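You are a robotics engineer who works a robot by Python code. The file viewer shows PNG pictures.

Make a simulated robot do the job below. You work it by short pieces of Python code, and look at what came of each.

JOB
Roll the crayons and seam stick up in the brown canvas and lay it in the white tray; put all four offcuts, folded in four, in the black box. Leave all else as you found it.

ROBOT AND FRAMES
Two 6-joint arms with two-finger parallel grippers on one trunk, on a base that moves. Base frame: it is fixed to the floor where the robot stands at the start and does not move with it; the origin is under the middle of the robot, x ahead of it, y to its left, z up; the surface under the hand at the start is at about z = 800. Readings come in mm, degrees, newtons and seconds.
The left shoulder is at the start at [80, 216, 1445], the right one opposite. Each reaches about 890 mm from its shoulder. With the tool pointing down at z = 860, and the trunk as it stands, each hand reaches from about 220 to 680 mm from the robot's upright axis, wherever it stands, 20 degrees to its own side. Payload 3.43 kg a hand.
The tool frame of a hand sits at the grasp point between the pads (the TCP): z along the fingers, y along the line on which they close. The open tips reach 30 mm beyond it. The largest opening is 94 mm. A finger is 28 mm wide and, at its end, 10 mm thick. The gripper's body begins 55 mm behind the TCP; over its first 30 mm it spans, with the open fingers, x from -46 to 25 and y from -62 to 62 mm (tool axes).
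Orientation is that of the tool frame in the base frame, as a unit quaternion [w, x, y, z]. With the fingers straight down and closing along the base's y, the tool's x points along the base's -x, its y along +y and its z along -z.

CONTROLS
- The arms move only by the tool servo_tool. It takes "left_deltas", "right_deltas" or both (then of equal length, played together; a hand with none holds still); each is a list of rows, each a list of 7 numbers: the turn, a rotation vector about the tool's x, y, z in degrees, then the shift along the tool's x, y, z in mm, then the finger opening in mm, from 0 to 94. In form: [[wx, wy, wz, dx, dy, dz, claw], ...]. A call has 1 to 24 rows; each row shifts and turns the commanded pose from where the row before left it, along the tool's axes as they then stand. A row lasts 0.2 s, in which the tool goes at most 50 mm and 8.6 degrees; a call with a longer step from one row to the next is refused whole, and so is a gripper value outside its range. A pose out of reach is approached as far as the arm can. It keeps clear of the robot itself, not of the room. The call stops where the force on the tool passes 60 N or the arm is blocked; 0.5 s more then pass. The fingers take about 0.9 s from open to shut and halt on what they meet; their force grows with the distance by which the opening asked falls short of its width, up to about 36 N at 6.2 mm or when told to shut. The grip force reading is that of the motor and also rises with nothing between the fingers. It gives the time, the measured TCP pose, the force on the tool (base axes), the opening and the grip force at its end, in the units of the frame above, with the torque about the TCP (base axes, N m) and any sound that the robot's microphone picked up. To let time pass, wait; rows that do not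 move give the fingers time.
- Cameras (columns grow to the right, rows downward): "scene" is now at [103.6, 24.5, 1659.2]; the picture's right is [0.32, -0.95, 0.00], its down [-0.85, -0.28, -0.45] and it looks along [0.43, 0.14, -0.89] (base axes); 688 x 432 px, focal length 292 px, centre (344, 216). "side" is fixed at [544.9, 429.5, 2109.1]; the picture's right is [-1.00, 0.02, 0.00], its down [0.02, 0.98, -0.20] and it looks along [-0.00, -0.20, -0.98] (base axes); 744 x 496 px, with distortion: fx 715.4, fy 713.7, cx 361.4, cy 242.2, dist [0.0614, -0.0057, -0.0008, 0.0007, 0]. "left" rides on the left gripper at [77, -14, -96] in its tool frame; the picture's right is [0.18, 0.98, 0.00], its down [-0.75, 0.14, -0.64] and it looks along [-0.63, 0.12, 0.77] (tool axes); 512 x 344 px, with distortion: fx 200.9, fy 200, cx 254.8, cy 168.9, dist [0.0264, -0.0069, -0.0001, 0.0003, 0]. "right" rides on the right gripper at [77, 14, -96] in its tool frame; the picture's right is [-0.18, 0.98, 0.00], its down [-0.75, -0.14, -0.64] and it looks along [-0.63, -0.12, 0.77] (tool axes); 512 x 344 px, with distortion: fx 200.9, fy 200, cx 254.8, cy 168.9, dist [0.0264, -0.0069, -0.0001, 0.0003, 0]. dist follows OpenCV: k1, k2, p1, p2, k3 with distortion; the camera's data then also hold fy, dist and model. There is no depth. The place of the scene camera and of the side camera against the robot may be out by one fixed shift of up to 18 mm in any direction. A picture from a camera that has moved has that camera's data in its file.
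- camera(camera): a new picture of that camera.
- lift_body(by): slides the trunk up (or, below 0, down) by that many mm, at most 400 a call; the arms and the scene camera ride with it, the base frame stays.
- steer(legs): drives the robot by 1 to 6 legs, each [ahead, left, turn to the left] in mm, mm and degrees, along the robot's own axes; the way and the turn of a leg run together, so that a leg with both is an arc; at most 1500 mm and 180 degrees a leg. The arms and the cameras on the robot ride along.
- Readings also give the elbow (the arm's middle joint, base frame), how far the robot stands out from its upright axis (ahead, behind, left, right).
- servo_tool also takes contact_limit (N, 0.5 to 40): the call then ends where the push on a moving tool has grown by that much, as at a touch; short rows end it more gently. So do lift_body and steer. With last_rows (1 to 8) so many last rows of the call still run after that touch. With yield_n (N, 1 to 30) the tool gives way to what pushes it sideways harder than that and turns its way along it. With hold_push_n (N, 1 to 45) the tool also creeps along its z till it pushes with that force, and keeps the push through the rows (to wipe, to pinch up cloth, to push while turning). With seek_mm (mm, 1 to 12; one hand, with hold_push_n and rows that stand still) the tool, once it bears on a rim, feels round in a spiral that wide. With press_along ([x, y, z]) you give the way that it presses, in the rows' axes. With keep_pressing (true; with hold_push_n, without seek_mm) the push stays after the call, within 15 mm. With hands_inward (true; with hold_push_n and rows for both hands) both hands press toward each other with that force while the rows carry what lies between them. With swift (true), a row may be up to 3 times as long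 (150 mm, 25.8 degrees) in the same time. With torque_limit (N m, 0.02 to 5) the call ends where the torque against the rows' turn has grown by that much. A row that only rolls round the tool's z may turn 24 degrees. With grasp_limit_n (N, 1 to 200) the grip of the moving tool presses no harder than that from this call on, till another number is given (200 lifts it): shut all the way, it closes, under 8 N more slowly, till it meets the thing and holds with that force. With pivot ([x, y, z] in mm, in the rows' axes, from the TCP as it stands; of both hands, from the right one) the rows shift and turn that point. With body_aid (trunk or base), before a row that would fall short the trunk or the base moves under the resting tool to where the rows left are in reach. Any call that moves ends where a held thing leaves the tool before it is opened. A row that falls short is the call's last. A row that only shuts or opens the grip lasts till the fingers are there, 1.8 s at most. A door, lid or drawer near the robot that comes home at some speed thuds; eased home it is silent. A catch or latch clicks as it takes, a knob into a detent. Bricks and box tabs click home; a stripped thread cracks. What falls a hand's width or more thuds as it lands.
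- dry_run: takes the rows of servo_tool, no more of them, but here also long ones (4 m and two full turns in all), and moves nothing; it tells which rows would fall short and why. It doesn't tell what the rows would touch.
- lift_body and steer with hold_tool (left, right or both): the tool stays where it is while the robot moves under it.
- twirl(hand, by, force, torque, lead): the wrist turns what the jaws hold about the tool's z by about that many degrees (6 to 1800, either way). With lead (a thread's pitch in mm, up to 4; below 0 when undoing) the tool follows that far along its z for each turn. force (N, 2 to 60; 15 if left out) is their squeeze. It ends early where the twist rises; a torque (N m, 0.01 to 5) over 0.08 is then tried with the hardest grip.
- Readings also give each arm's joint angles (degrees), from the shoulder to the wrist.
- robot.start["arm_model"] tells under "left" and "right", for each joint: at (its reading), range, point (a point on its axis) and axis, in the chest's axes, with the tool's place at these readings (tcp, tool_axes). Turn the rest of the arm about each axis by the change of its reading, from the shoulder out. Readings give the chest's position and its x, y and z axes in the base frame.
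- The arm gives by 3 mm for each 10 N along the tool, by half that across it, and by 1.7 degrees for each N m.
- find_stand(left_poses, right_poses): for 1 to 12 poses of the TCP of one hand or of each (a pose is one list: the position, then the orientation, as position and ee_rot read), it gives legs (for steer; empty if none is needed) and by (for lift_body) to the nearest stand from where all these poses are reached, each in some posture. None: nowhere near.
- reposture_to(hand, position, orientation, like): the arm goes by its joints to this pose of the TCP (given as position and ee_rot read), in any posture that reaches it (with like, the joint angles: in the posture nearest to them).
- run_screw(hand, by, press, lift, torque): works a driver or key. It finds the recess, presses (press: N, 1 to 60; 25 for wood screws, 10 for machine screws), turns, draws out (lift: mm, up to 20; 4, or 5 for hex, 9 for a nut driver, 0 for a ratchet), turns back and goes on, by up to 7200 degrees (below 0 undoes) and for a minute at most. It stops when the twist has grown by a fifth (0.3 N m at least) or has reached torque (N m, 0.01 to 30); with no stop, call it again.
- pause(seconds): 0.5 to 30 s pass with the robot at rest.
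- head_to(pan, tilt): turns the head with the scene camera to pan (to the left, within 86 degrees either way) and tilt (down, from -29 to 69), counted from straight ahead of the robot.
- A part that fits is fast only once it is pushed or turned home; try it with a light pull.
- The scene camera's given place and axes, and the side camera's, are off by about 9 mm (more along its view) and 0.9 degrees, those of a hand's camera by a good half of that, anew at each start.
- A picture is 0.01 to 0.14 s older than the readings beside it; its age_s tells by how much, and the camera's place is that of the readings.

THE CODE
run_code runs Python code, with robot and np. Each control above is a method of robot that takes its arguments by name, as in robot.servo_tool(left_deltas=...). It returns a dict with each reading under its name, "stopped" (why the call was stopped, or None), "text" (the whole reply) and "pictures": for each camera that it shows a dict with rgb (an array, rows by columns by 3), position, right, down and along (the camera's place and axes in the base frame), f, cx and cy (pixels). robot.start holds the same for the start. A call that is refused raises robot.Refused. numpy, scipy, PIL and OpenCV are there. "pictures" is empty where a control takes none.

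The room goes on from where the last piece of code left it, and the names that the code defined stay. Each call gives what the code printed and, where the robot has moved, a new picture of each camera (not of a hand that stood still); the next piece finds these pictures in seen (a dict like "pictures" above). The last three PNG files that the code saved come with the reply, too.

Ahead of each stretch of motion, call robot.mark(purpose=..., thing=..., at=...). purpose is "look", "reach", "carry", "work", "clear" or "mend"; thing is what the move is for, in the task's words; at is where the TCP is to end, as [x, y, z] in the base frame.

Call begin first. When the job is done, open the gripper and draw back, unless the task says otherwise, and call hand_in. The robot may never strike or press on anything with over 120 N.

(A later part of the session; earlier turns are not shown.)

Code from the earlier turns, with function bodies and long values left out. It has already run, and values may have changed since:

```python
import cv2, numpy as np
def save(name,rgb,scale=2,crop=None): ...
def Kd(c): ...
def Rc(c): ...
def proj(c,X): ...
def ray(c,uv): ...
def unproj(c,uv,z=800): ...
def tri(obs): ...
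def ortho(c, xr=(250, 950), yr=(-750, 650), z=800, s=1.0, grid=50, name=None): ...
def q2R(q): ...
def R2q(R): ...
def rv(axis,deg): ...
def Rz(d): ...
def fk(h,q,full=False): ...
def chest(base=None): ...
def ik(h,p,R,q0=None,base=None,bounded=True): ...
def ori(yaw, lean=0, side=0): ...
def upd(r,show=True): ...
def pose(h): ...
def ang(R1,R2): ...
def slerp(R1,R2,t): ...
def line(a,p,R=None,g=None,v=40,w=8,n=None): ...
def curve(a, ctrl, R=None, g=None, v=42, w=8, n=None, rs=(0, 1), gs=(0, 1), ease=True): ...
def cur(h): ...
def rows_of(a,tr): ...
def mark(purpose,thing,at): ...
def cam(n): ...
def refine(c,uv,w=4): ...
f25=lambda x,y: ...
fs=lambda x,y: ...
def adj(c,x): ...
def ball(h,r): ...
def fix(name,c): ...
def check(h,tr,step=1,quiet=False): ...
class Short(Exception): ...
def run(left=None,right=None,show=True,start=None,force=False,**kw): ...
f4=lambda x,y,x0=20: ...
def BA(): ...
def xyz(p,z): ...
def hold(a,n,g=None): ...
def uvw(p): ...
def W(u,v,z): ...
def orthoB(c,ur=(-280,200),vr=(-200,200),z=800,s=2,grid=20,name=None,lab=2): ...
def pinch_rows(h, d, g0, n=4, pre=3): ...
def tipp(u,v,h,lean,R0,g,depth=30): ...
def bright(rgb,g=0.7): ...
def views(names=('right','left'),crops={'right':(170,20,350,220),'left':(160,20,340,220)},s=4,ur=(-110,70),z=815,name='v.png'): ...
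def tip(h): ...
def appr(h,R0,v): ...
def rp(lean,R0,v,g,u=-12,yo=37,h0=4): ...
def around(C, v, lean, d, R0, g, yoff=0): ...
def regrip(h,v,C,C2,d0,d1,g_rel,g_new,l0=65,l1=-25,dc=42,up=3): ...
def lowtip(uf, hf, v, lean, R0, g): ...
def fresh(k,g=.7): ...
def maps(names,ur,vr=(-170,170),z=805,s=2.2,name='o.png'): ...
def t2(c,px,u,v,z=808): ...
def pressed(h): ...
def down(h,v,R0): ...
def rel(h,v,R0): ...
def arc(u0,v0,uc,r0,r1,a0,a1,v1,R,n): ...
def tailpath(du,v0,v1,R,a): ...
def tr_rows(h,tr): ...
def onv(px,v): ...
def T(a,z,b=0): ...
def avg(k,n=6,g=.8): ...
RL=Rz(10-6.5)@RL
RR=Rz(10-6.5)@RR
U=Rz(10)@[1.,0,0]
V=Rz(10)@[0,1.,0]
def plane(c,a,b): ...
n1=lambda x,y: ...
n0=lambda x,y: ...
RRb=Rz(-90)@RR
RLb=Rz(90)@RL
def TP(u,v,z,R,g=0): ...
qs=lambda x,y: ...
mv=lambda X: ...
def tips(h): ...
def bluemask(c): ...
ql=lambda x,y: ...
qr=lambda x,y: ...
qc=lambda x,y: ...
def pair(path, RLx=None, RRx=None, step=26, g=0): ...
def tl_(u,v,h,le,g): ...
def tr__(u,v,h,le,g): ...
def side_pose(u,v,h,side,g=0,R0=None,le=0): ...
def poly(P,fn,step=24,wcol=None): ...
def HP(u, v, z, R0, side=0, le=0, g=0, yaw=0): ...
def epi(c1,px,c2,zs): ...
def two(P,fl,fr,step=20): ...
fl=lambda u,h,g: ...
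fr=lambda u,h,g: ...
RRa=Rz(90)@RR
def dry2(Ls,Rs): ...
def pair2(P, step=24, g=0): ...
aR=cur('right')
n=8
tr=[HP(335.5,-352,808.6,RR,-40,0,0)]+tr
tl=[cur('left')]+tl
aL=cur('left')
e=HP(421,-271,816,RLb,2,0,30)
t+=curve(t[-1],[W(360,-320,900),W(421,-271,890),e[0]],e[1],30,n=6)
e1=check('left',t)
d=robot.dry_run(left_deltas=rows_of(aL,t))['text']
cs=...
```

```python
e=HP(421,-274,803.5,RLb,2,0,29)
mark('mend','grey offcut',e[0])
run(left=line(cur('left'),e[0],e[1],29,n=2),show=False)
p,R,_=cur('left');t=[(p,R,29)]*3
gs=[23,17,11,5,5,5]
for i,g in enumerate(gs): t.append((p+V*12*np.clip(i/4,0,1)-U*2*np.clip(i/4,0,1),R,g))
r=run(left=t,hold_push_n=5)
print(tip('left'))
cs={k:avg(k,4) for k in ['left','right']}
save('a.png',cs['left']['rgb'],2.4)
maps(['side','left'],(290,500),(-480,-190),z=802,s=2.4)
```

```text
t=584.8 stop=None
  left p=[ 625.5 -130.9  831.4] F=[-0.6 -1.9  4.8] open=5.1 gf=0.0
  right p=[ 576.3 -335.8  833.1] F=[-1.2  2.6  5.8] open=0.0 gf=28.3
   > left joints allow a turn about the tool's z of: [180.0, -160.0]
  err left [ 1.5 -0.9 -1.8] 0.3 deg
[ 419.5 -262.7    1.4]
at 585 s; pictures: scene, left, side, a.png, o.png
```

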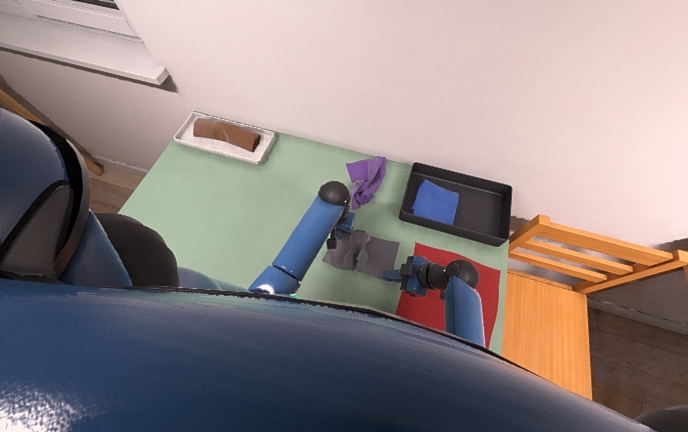

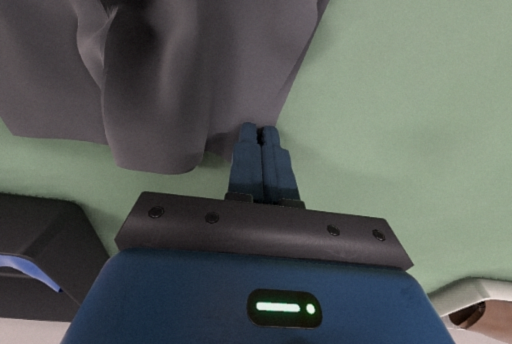

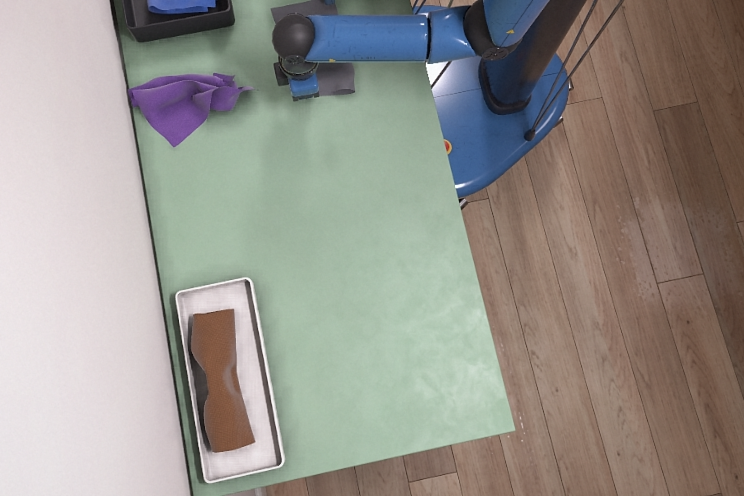

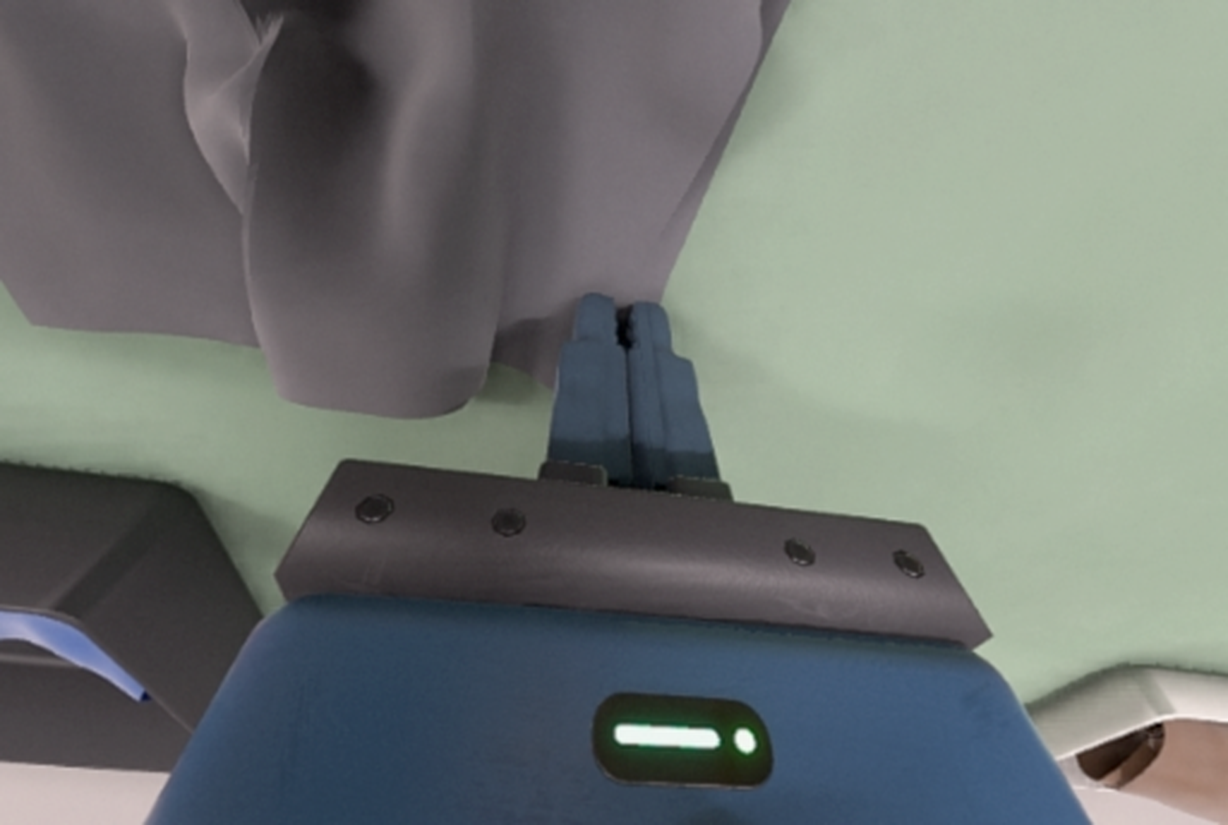

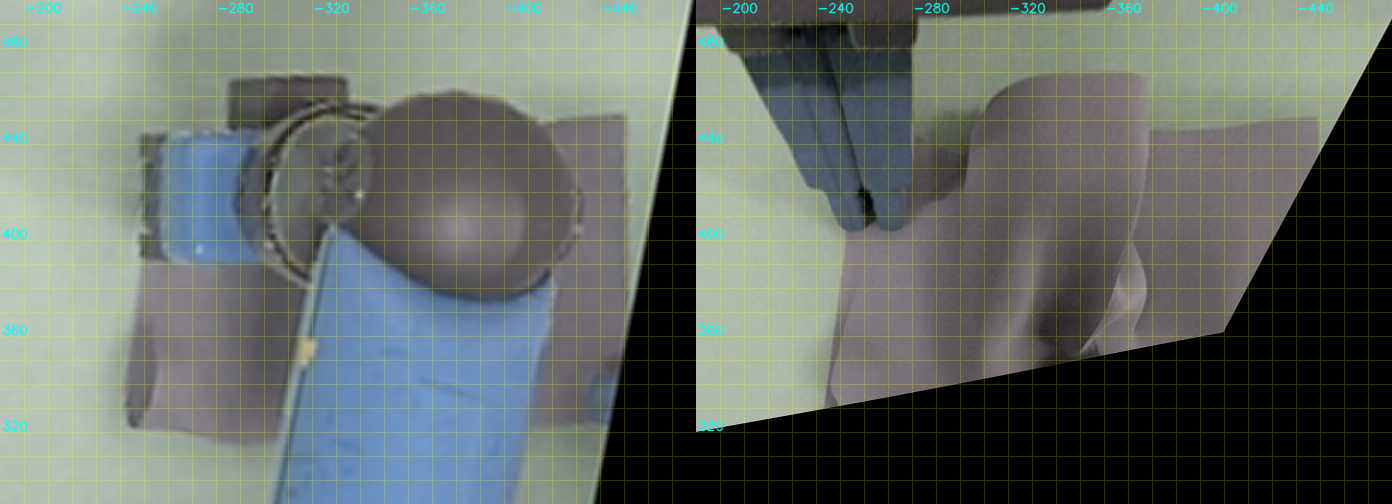

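```python
aL=pressed('left');aR=pressed('right')
tl=[HP(419.5,-263,808,RLb,2,0,9),HP(419.5,-263,820,RLb,2,0,12)]
eL=HP(400,-130,870,Rz(45)@RL,0,0,32)
tl+=curve(tl[-1],[W(419,-250,890),eL[0]],eL[1],32,n=10)
tr=[HP(335.5,-437,816,RR,-40,0,0),HP(336,-441,830,RR,-38,0,0)]
eR=HP(376,-348,858,RRb,0,0,88)
tr+=curve(tr[-1],[W(345,-470,900),eR[0]],eR[1],88,n=13)
e1=check('left',tl);e2=check('right',tr)
x=np.array(rows_of(aR,tr));print(np.linalg.norm(x[:,:3],axis=1).max())
if max(e1,e2)<1:
    mark('reach','grey offcut',eR[0])
    r=run(left=tl,right=tr,start={'left':aL,'right':aR})
    cs={k:avg(k,4) for k in ['side','right','left']}
    save('a.png',cs['right']['rgb'],2.4)
    save('b.png',cs['side']['rgb'],9,(255,0,375,115))
    maps(['side','right'],(290,500),(-480,-190),z=802,s=2.4)
```

```text
check left n 12 err 0.0 jump 8 end [  10.7   -3.6  107.9    0.  -104.3  -55.8] J6min -104 J4min 94
check right n 15 err 0.0 jump 12 end [ -42.4    8.2   92.     0.  -100.2   42.6] J6min -100 J4min 92
7.3911133902683295
t=588.3 stop=None
  left p=[582.2  -4.  899.6] F=[-2.3 -0.1  1.8] open=32.1 gf=0.0
  right p=[ 598.4 -223.7  887.5] F=[0.4 0.2 1.5] open=87.8 gf=0.0
   > left joints allow a turn about the tool's z of: [110.0, -220.0]
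   > right joints allow a turn about the tool's z of: [130.0, -210.0]
  err left [-1.3  0.6 -0.4] 0.5 deg
  err right [ 0.7 -0.3 -0.5] 0.6 deg
at 588 s; pictures: scene, right, left, side, a.png, b.png, o.png
```

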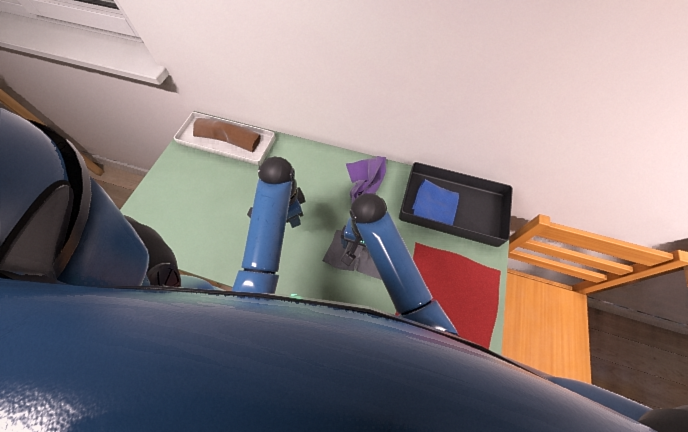

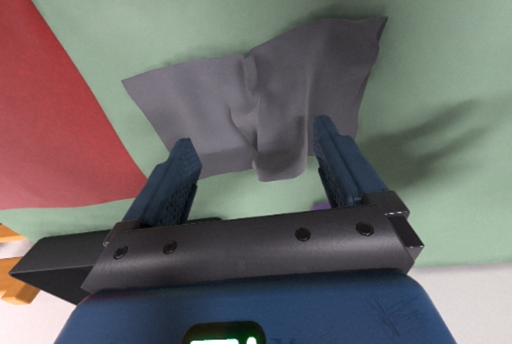

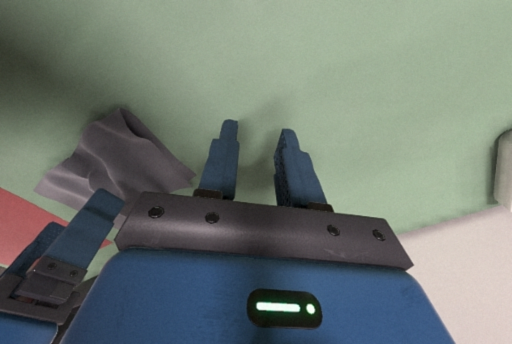

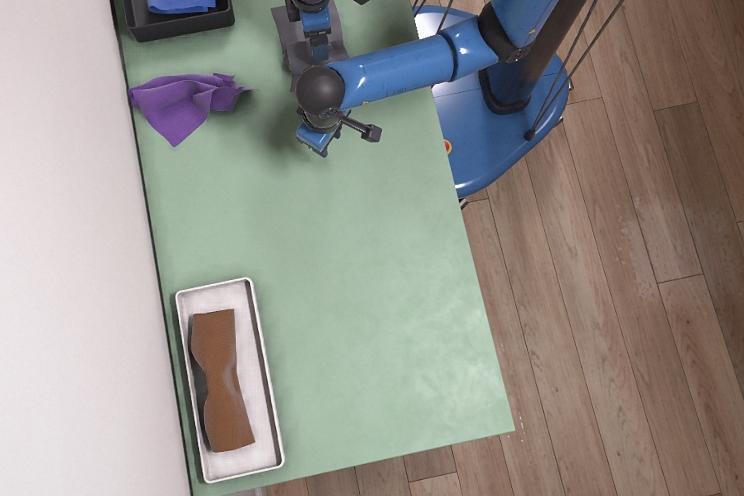

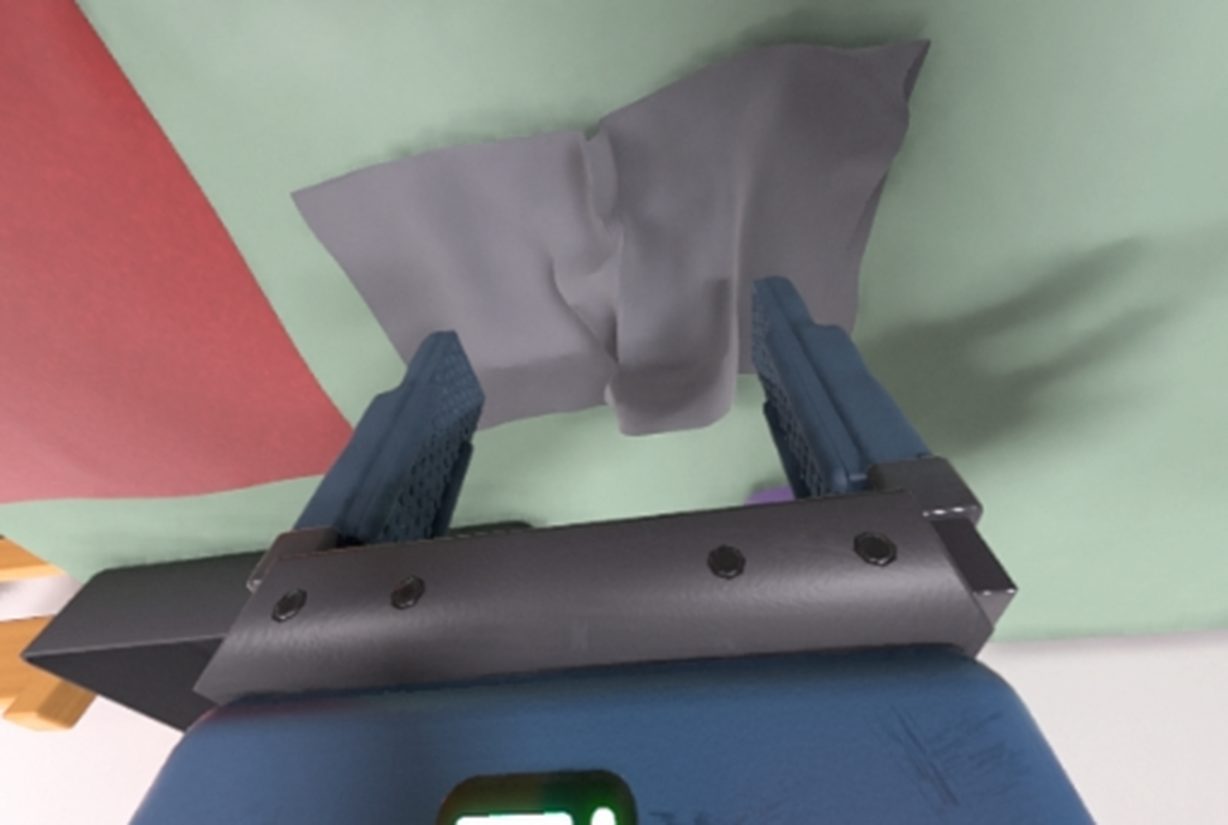

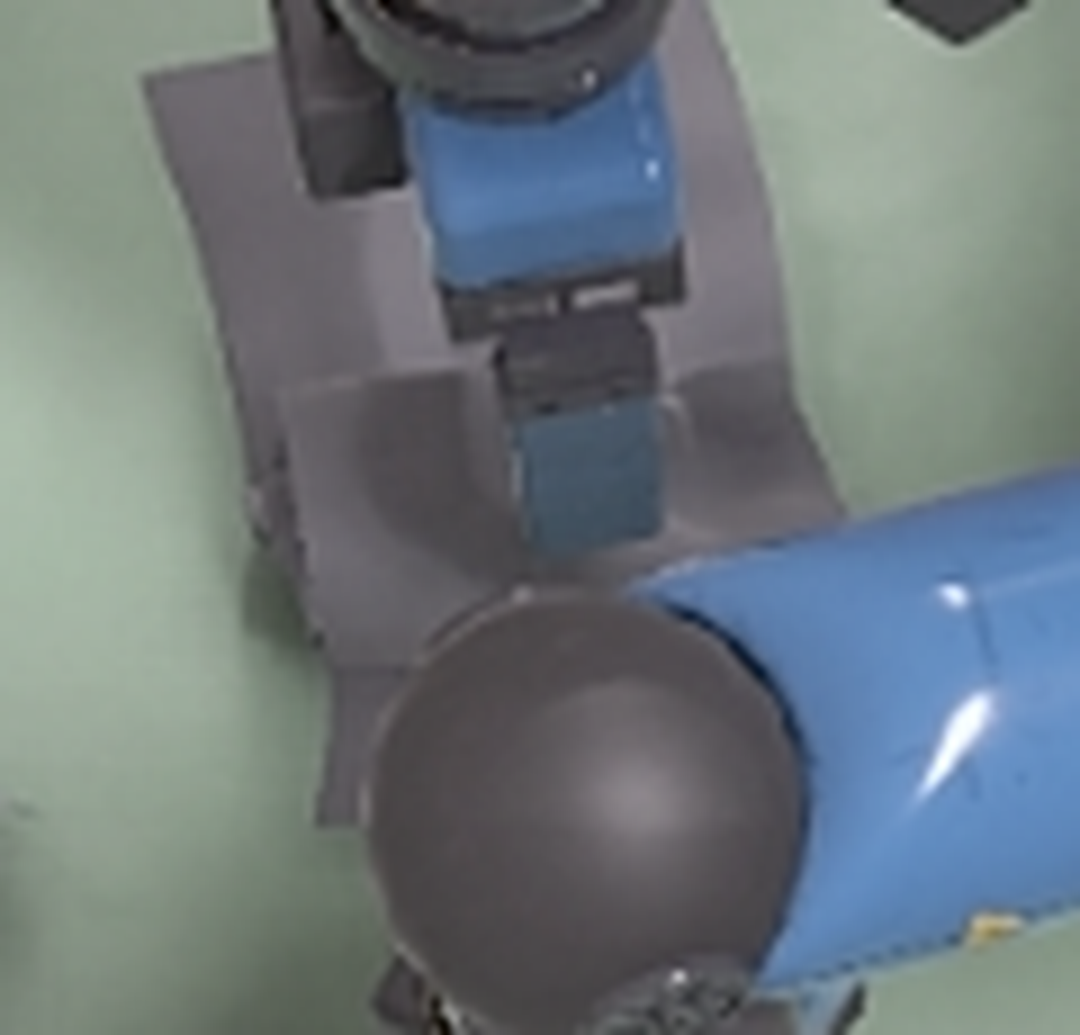

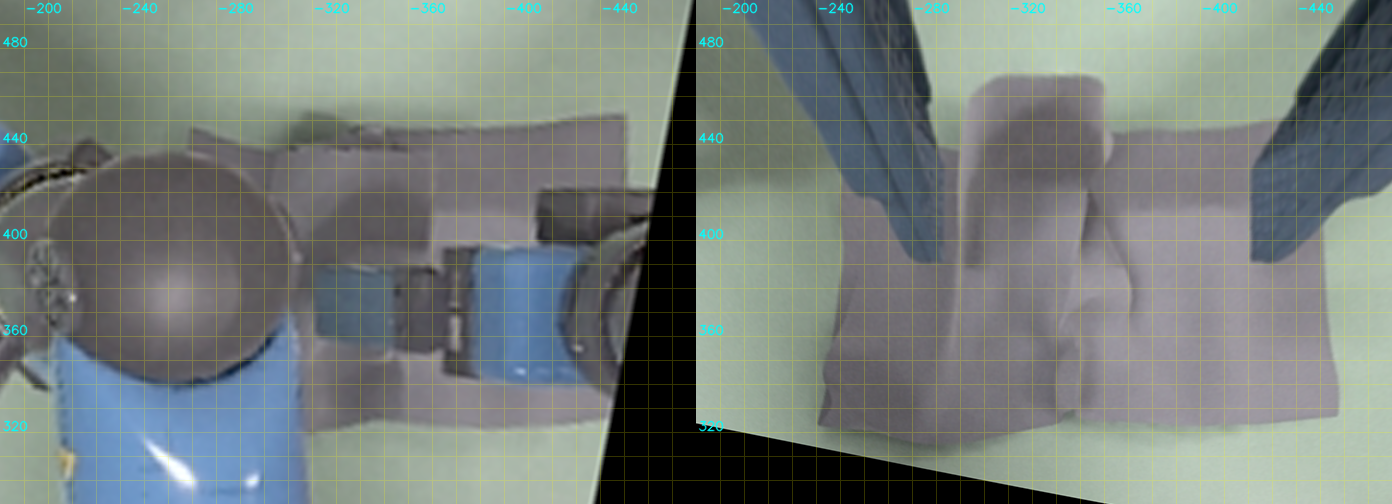

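```python
aL=cur('left');aR=cur('right')
eR=HP(470,-385,870,RRa,0,0,70)
n=16;tr=[]
for s in np.arange(1,n+1)/n:
    c=np.array([376,-348,858])*(1-s)**2+2*s*(1-s)*np.array([420,-450,900])+s*s*np.array([472,-390,870])
    tr.append(HP(*c,Rz(180*s)@RRb,0,0,88-18*s))
eL=HP(347,-343,838,RLb,0,30,38)
tl=hold(aL,5)+curve(aL,[W(330,-200,900),W(320,-330,895),eL[0]],eL[1],38,n=11)
e1=check('left',tl);e2=check('right',tr)
x=np.array(rows_of(aL,tl));print(np.linalg.norm(x[:,:3],axis=1).max())
print(robot.dry_run(right_deltas=rows_of(aR,tr))['text'])
n=23;tr=[]
for s in np.arange(1,n+1)/n:
    c=np.array([376,-348,858])*(1-s)**2+2*s*(1-s)*np.array([420,-460,900])+s*s*np.array([472,-390,870])
    tr.append(HP(*c,Rz(180*s)@RRb,0,0,88-18*s))
tl=hold(aL,12)+curve(aL,[W(330,-200,900),W(320,-330,895),eL[0]],eL[1],38,n=11)
mark('reach','grey offcut',eL[0])
r=run(left=tl,right=tr)
cs={k:avg(k,4) for k in ['side','right','left']}
save('a.png',cs['right']['rgb'],4,(90,80,350,240))
save('b.png',cs['left']['rgb'],3,(90,30,430,230))
maps(['side','left'],(290,500),(-480,-190),z=802,s=2.4)
```

```text
check left n 16 err 0.0 jump 13 end [-44.7 -22.1 112.5 -22.  -69.5  48.5] J6min -104 J4min 108
check right n 16 err 0.0 jump 13 end [ -30.4   16.7   82.7    0.   -99.4 -149.5] J6min -105 J4min 83
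4.832227705525499
every row is in reach
t=593.5 stop=None
  left p=[ 552.3 -226.5  864. ] F=[-1.4  1.6  1.3] open=38.2 gf=0.1
  right p=[ 699.2 -248.   900. ] F=[1.6 0.1 1.7] open=69.7 gf=0.1
   > left joints allow a turn about the tool's z of: [220.0, -120.0]
   > right joints allow a turn about the tool's z of: [320.0, -20.0]
  err left [-1.2 -0.4  0. ] 0.4 deg
  err right [-0.4  0.1  0. ] 0.3 deg
at 594 s; pictures: scene, right, left, side, a.png, b.png, o.png
```

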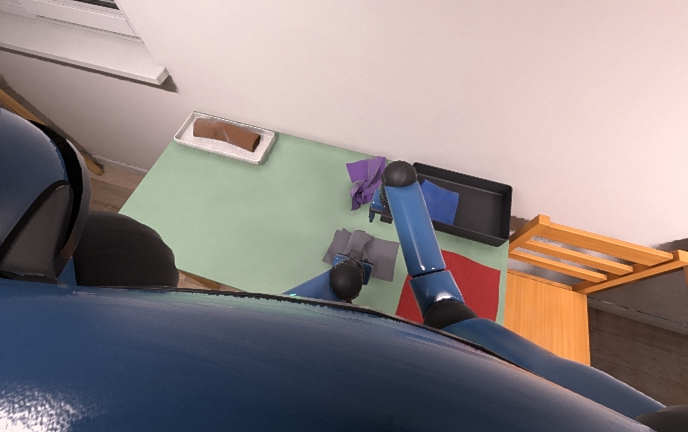

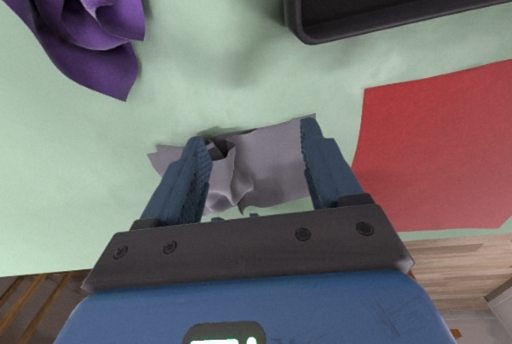

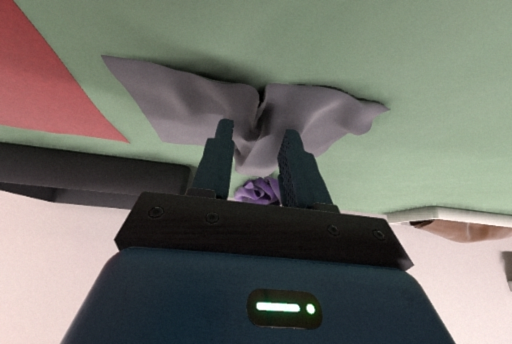

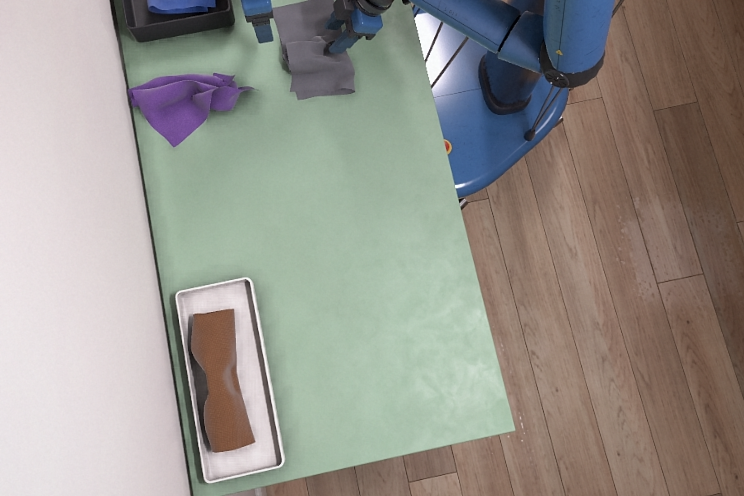

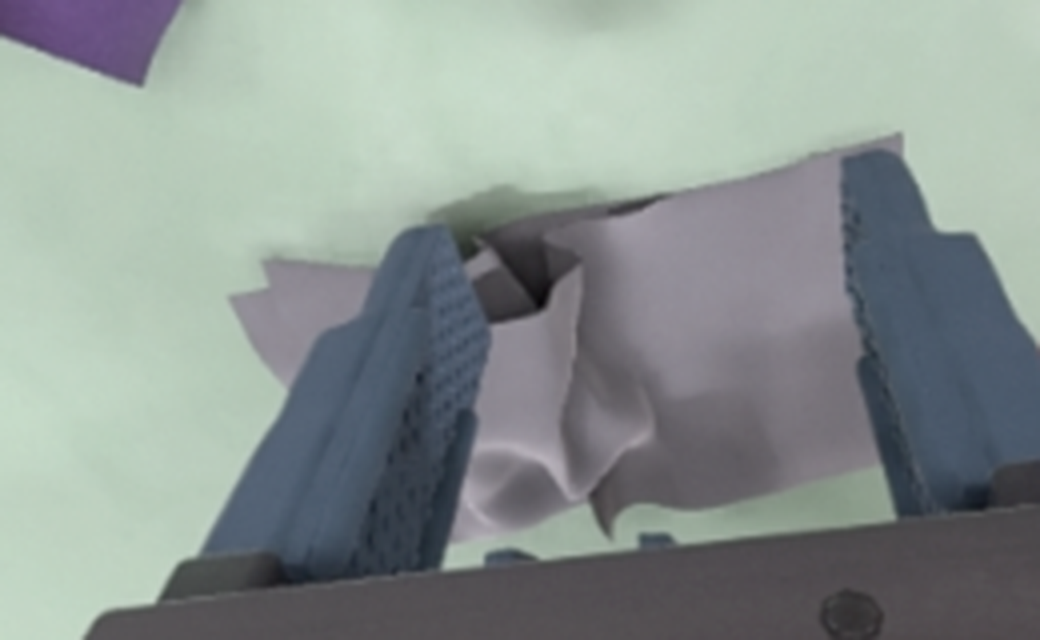

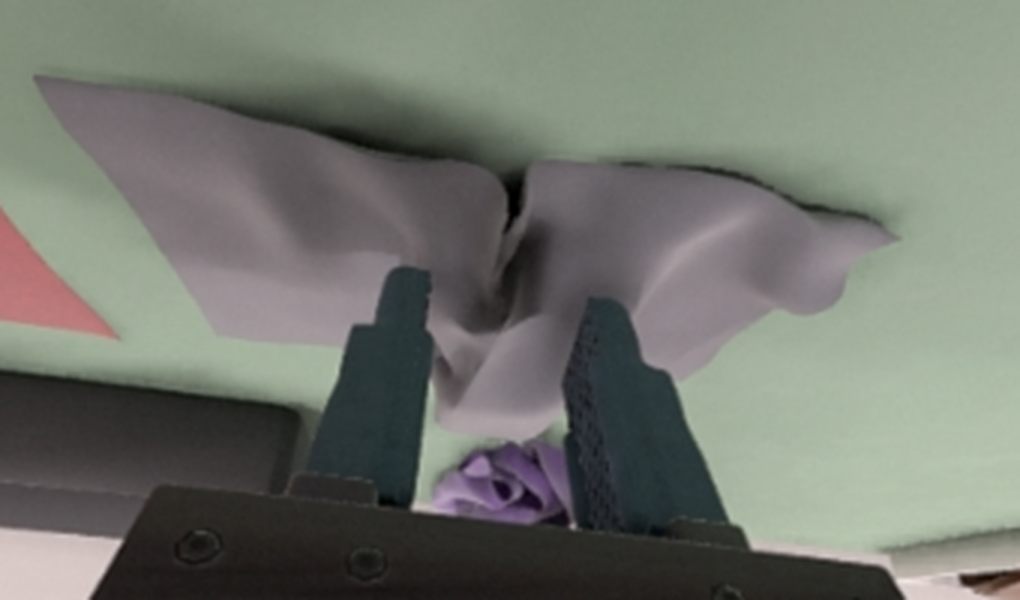

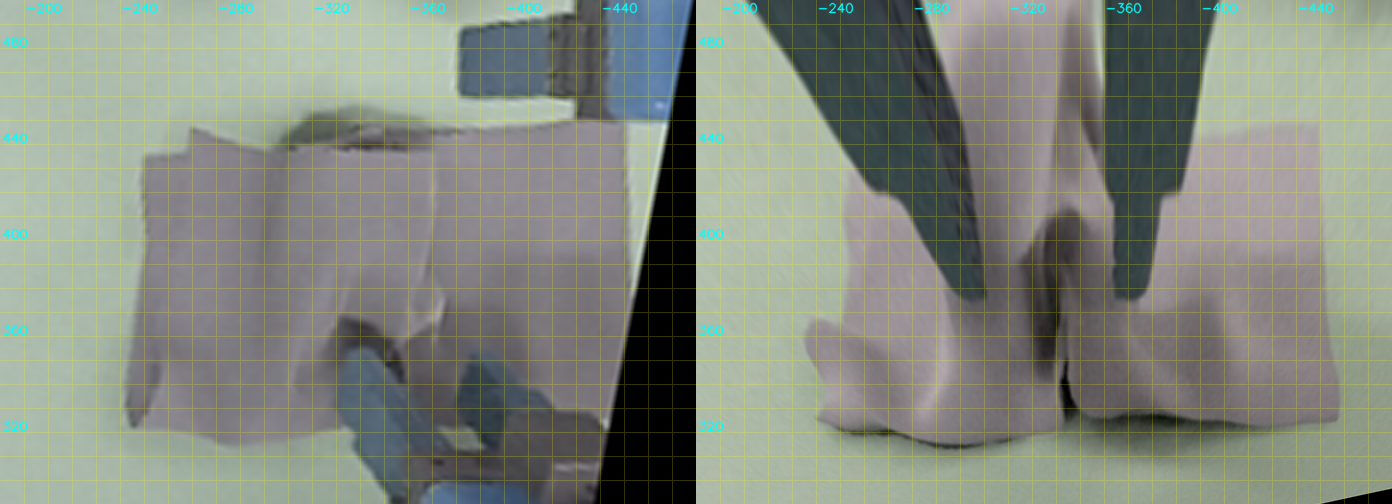

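```python
aL=cur('left')
e=HP(345,-344,810.5,RLb,0,30,34)
t=line(aL,e[0],e[1],34,n=3)+hold(e,4,0)
mark('reach','grey offcut',e[0])
r=run(left=t)
save('b.png',avg('left',2)['rgb'],3,(90,30,430,230))
e=HP(346,-345,836,RLb,0,30,0)
mark('work','grey offcut',e[0])
r=run(left=line(cur('left'),e[0],e[1],0,n=3))
cs={k:avg(k,4) for k in ['side','right','left']}
save('a.png',cs['right']['rgb'],4,(90,80,350,240))
maps(['side','left'],(290,500),(-480,-190),z=802,s=2.4)
```

```text
t=596.0 stop=None
  left p=[ 551.8 -227.3  836.4] F=[-0.9  0.   2. ] open=2.9 gf=36.1
  right p=[ 699.4 -248.   899.9] F=[1.6 0.1 1.9] open=69.7 gf=0.1
   > left joints allow a turn about the tool's z of: [220.0, -120.0]
  err left [ 0.1  0.2 -0.1] 0.2 deg
t=597.1 stop=None
  left p=[ 552.4 -228.6  861.8] F=[-0.6  1.   1.5] open=2.9 gf=35.6
  right p=[ 699.4 -248.   899.9] F=[1.6 0.  1.7] open=69.7 gf=0.0
   > left joints allow a turn about the tool's z of: [220.0, -120.0]
  err left [-0.5 -0.3 -0.2] 0.3 deg
at 597 s; pictures: scene, left, side, b.png, a.png, o.png
```

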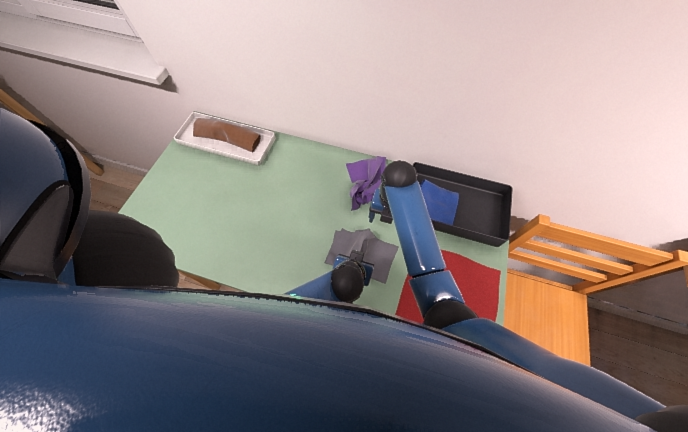

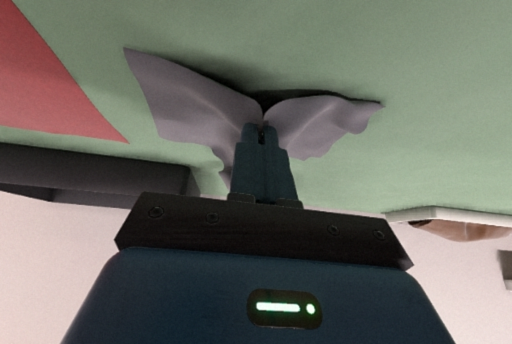

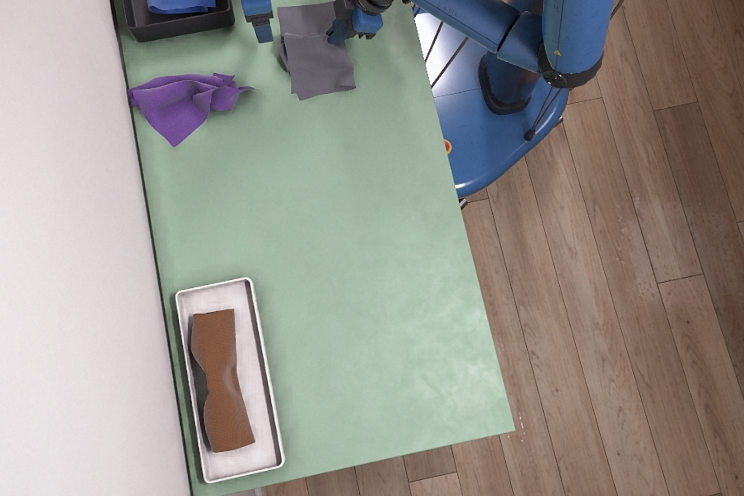

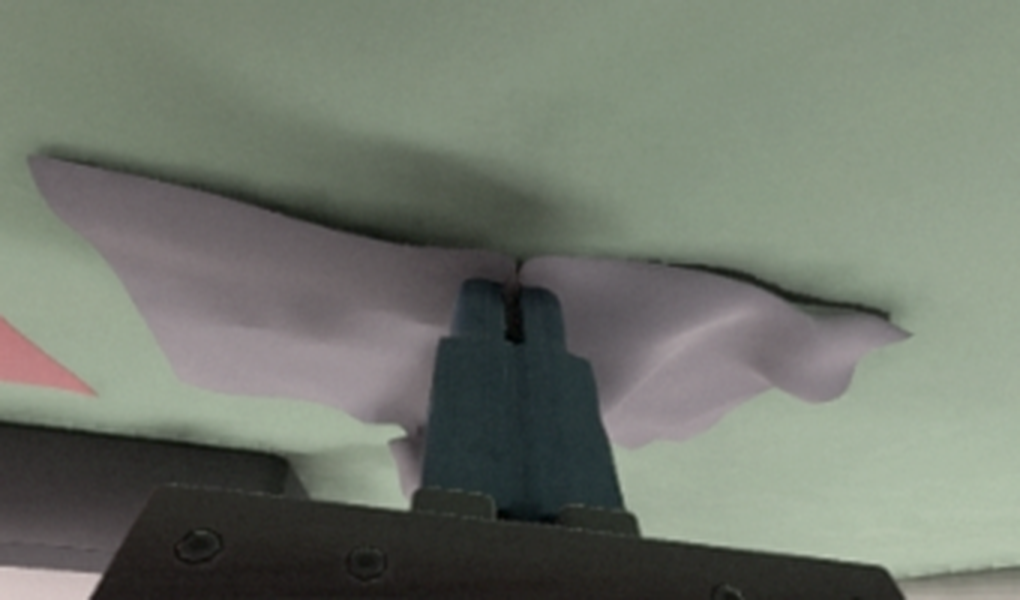

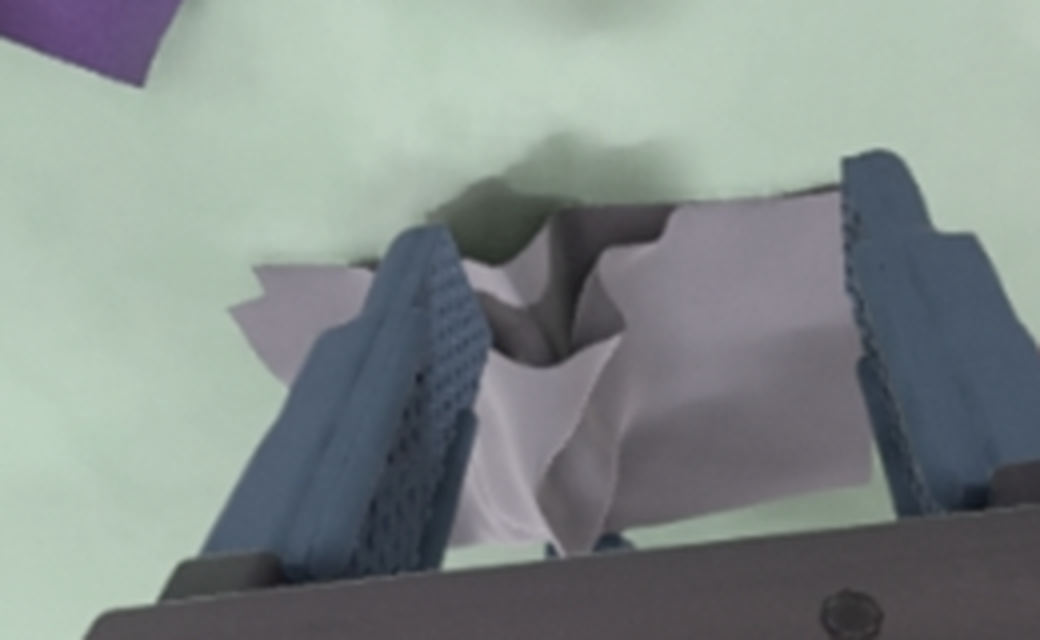

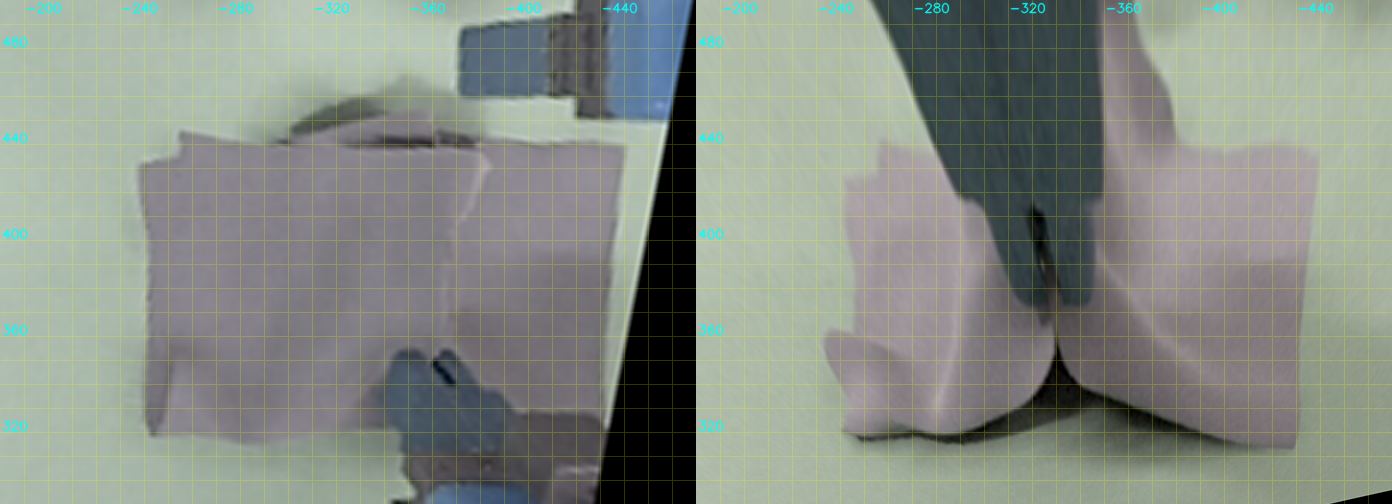

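```python
aR=cur('right')
ok=None
for u,le in [(394,-4),(397,-6),(400,-8),(404,-9),(408,-11)]:
    e=HP(u,-346,805,RRa,0,le,78)
    t=curve(aR,[HP(u+30,-346,885,RRa,0,le,78)[0],HP(u+4,-346,875,RRa,0,le,78)[0],e[0]],e[1],78,n=7)
    d=robot.dry_run(right_deltas=rows_of(aR,t))['text'];print(u,le,check('right',t,quiet=True),d[:120])
    if 'short' not in d: ok=t;break
if ok:
    mark('reach','grey offcut',ok[-1][0])
    r=run(right=ok)
    save('a.png',avg('right',3)['rgb'],2.4)
    save('b.png',avg('left',2)['rgb'],3,(90,30,430,230))
```

```text
394 -4 9.397455744685385e-13 every row is in reach
t=599.1 stop=None
  left p=[ 552.4 -228.7  861.7] F=[-0.6  1.   1.6] open=2.9 gf=36.1
  right p=[ 616.7 -218.   834.7] F=[0.3 1.8 0.8] open=78.8 gf=0.1
   > right joints allow a turn about the tool's z of: [310.0, -30.0]
  err right [-0.5 -0.  -0.2] 0.4 deg
at 600 s; pictures: scene, right, side, a.png, b.png
```

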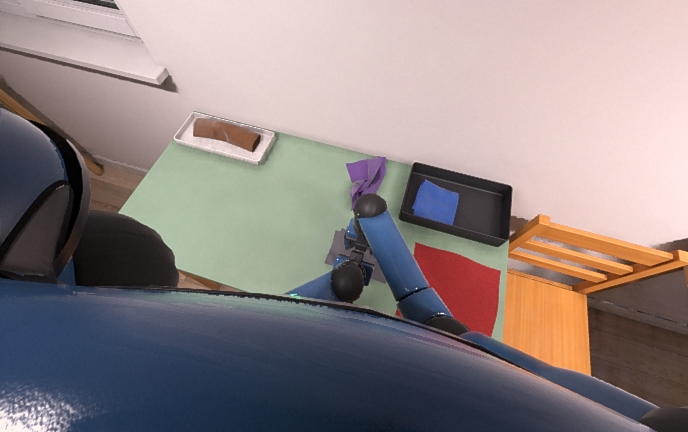

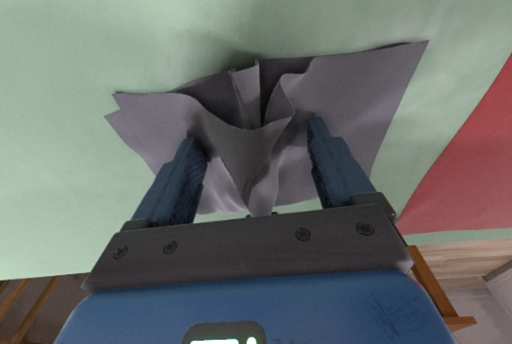

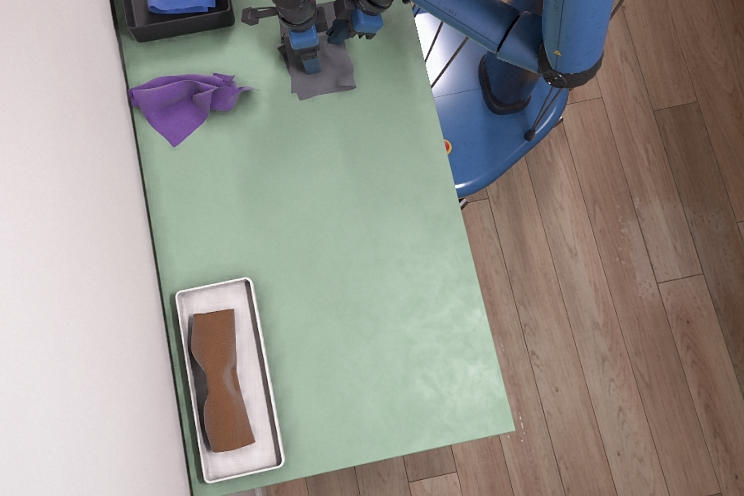

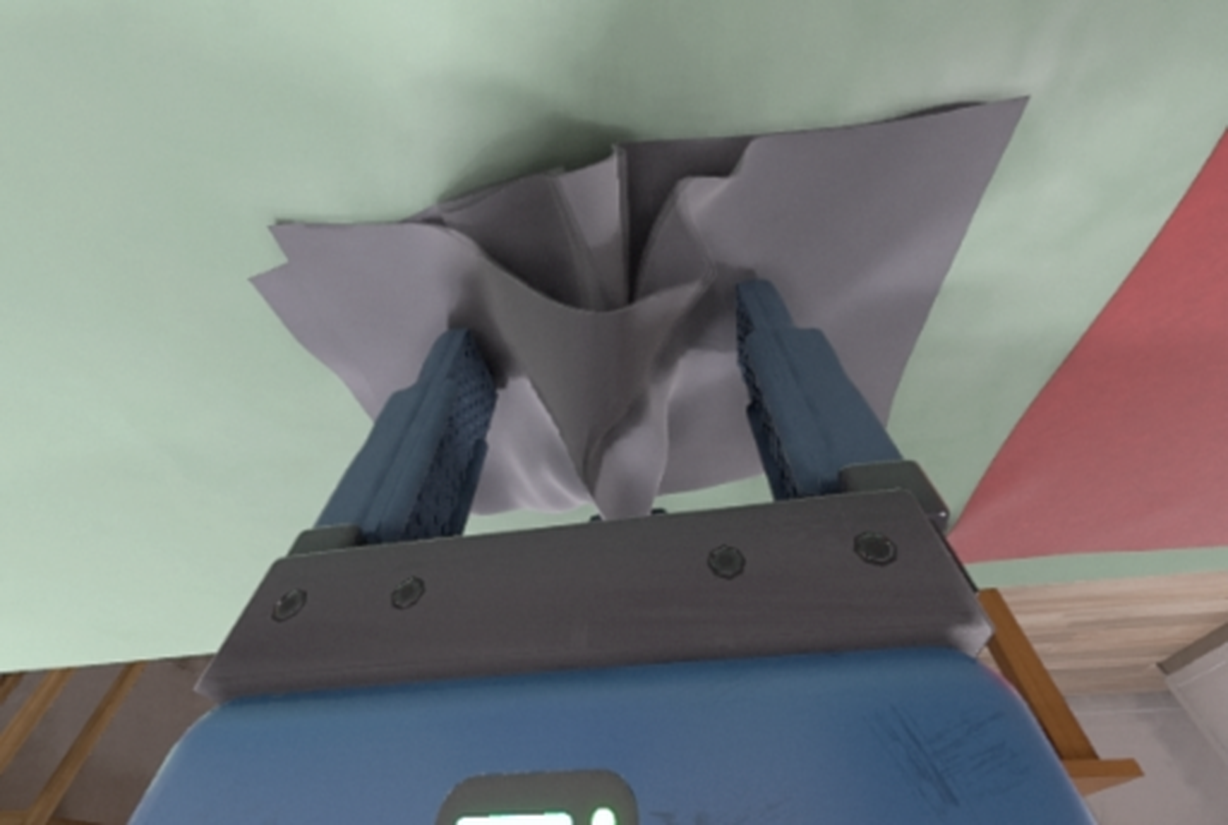

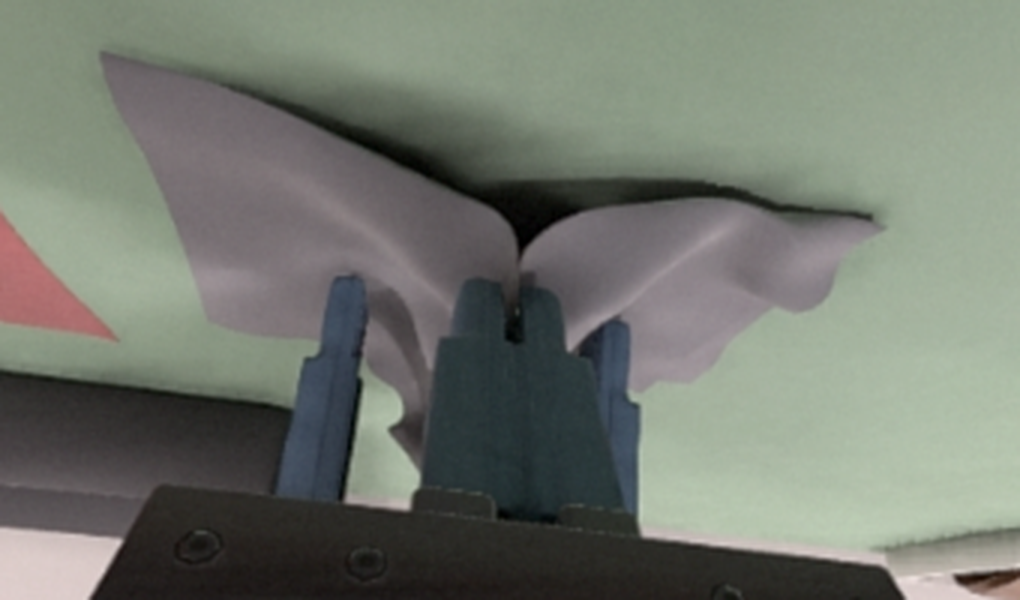

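```python
aR=cur('right')
t=[(aR[0]+np.array([0,0,z]),aR[1],g) for z,g in [(0,60),(0,40),(1,20),(2,0),(2,0),(2,0),(2,0)]]
mark('work','grey offcut',t[-1][0])
r=run(right=t)
save('a.png',avg('right',3)['rgb'],2.4)
save('b.png',avg('left',2)['rgb'],3,(90,30,430,230))
maps(['side','right'],(290,500),(-480,-190),z=802,s=2.4)
```

```text
t=601.9 stop=None
  left p=[ 552.5 -228.6  861.7] F=[-0.7  1.1  1.6] open=2.9 gf=36.0
  right p=[ 616.8 -217.7  837.1] F=[0.4 1.  0.4] open=7.0 gf=26.4
   > right joints allow a turn about the tool's z of: [310.0, -30.0]
  err right [0.1 0.3 0.4] 0.2 deg
at 602 s; pictures: scene, right, side, a.png, b.png, o.png
```

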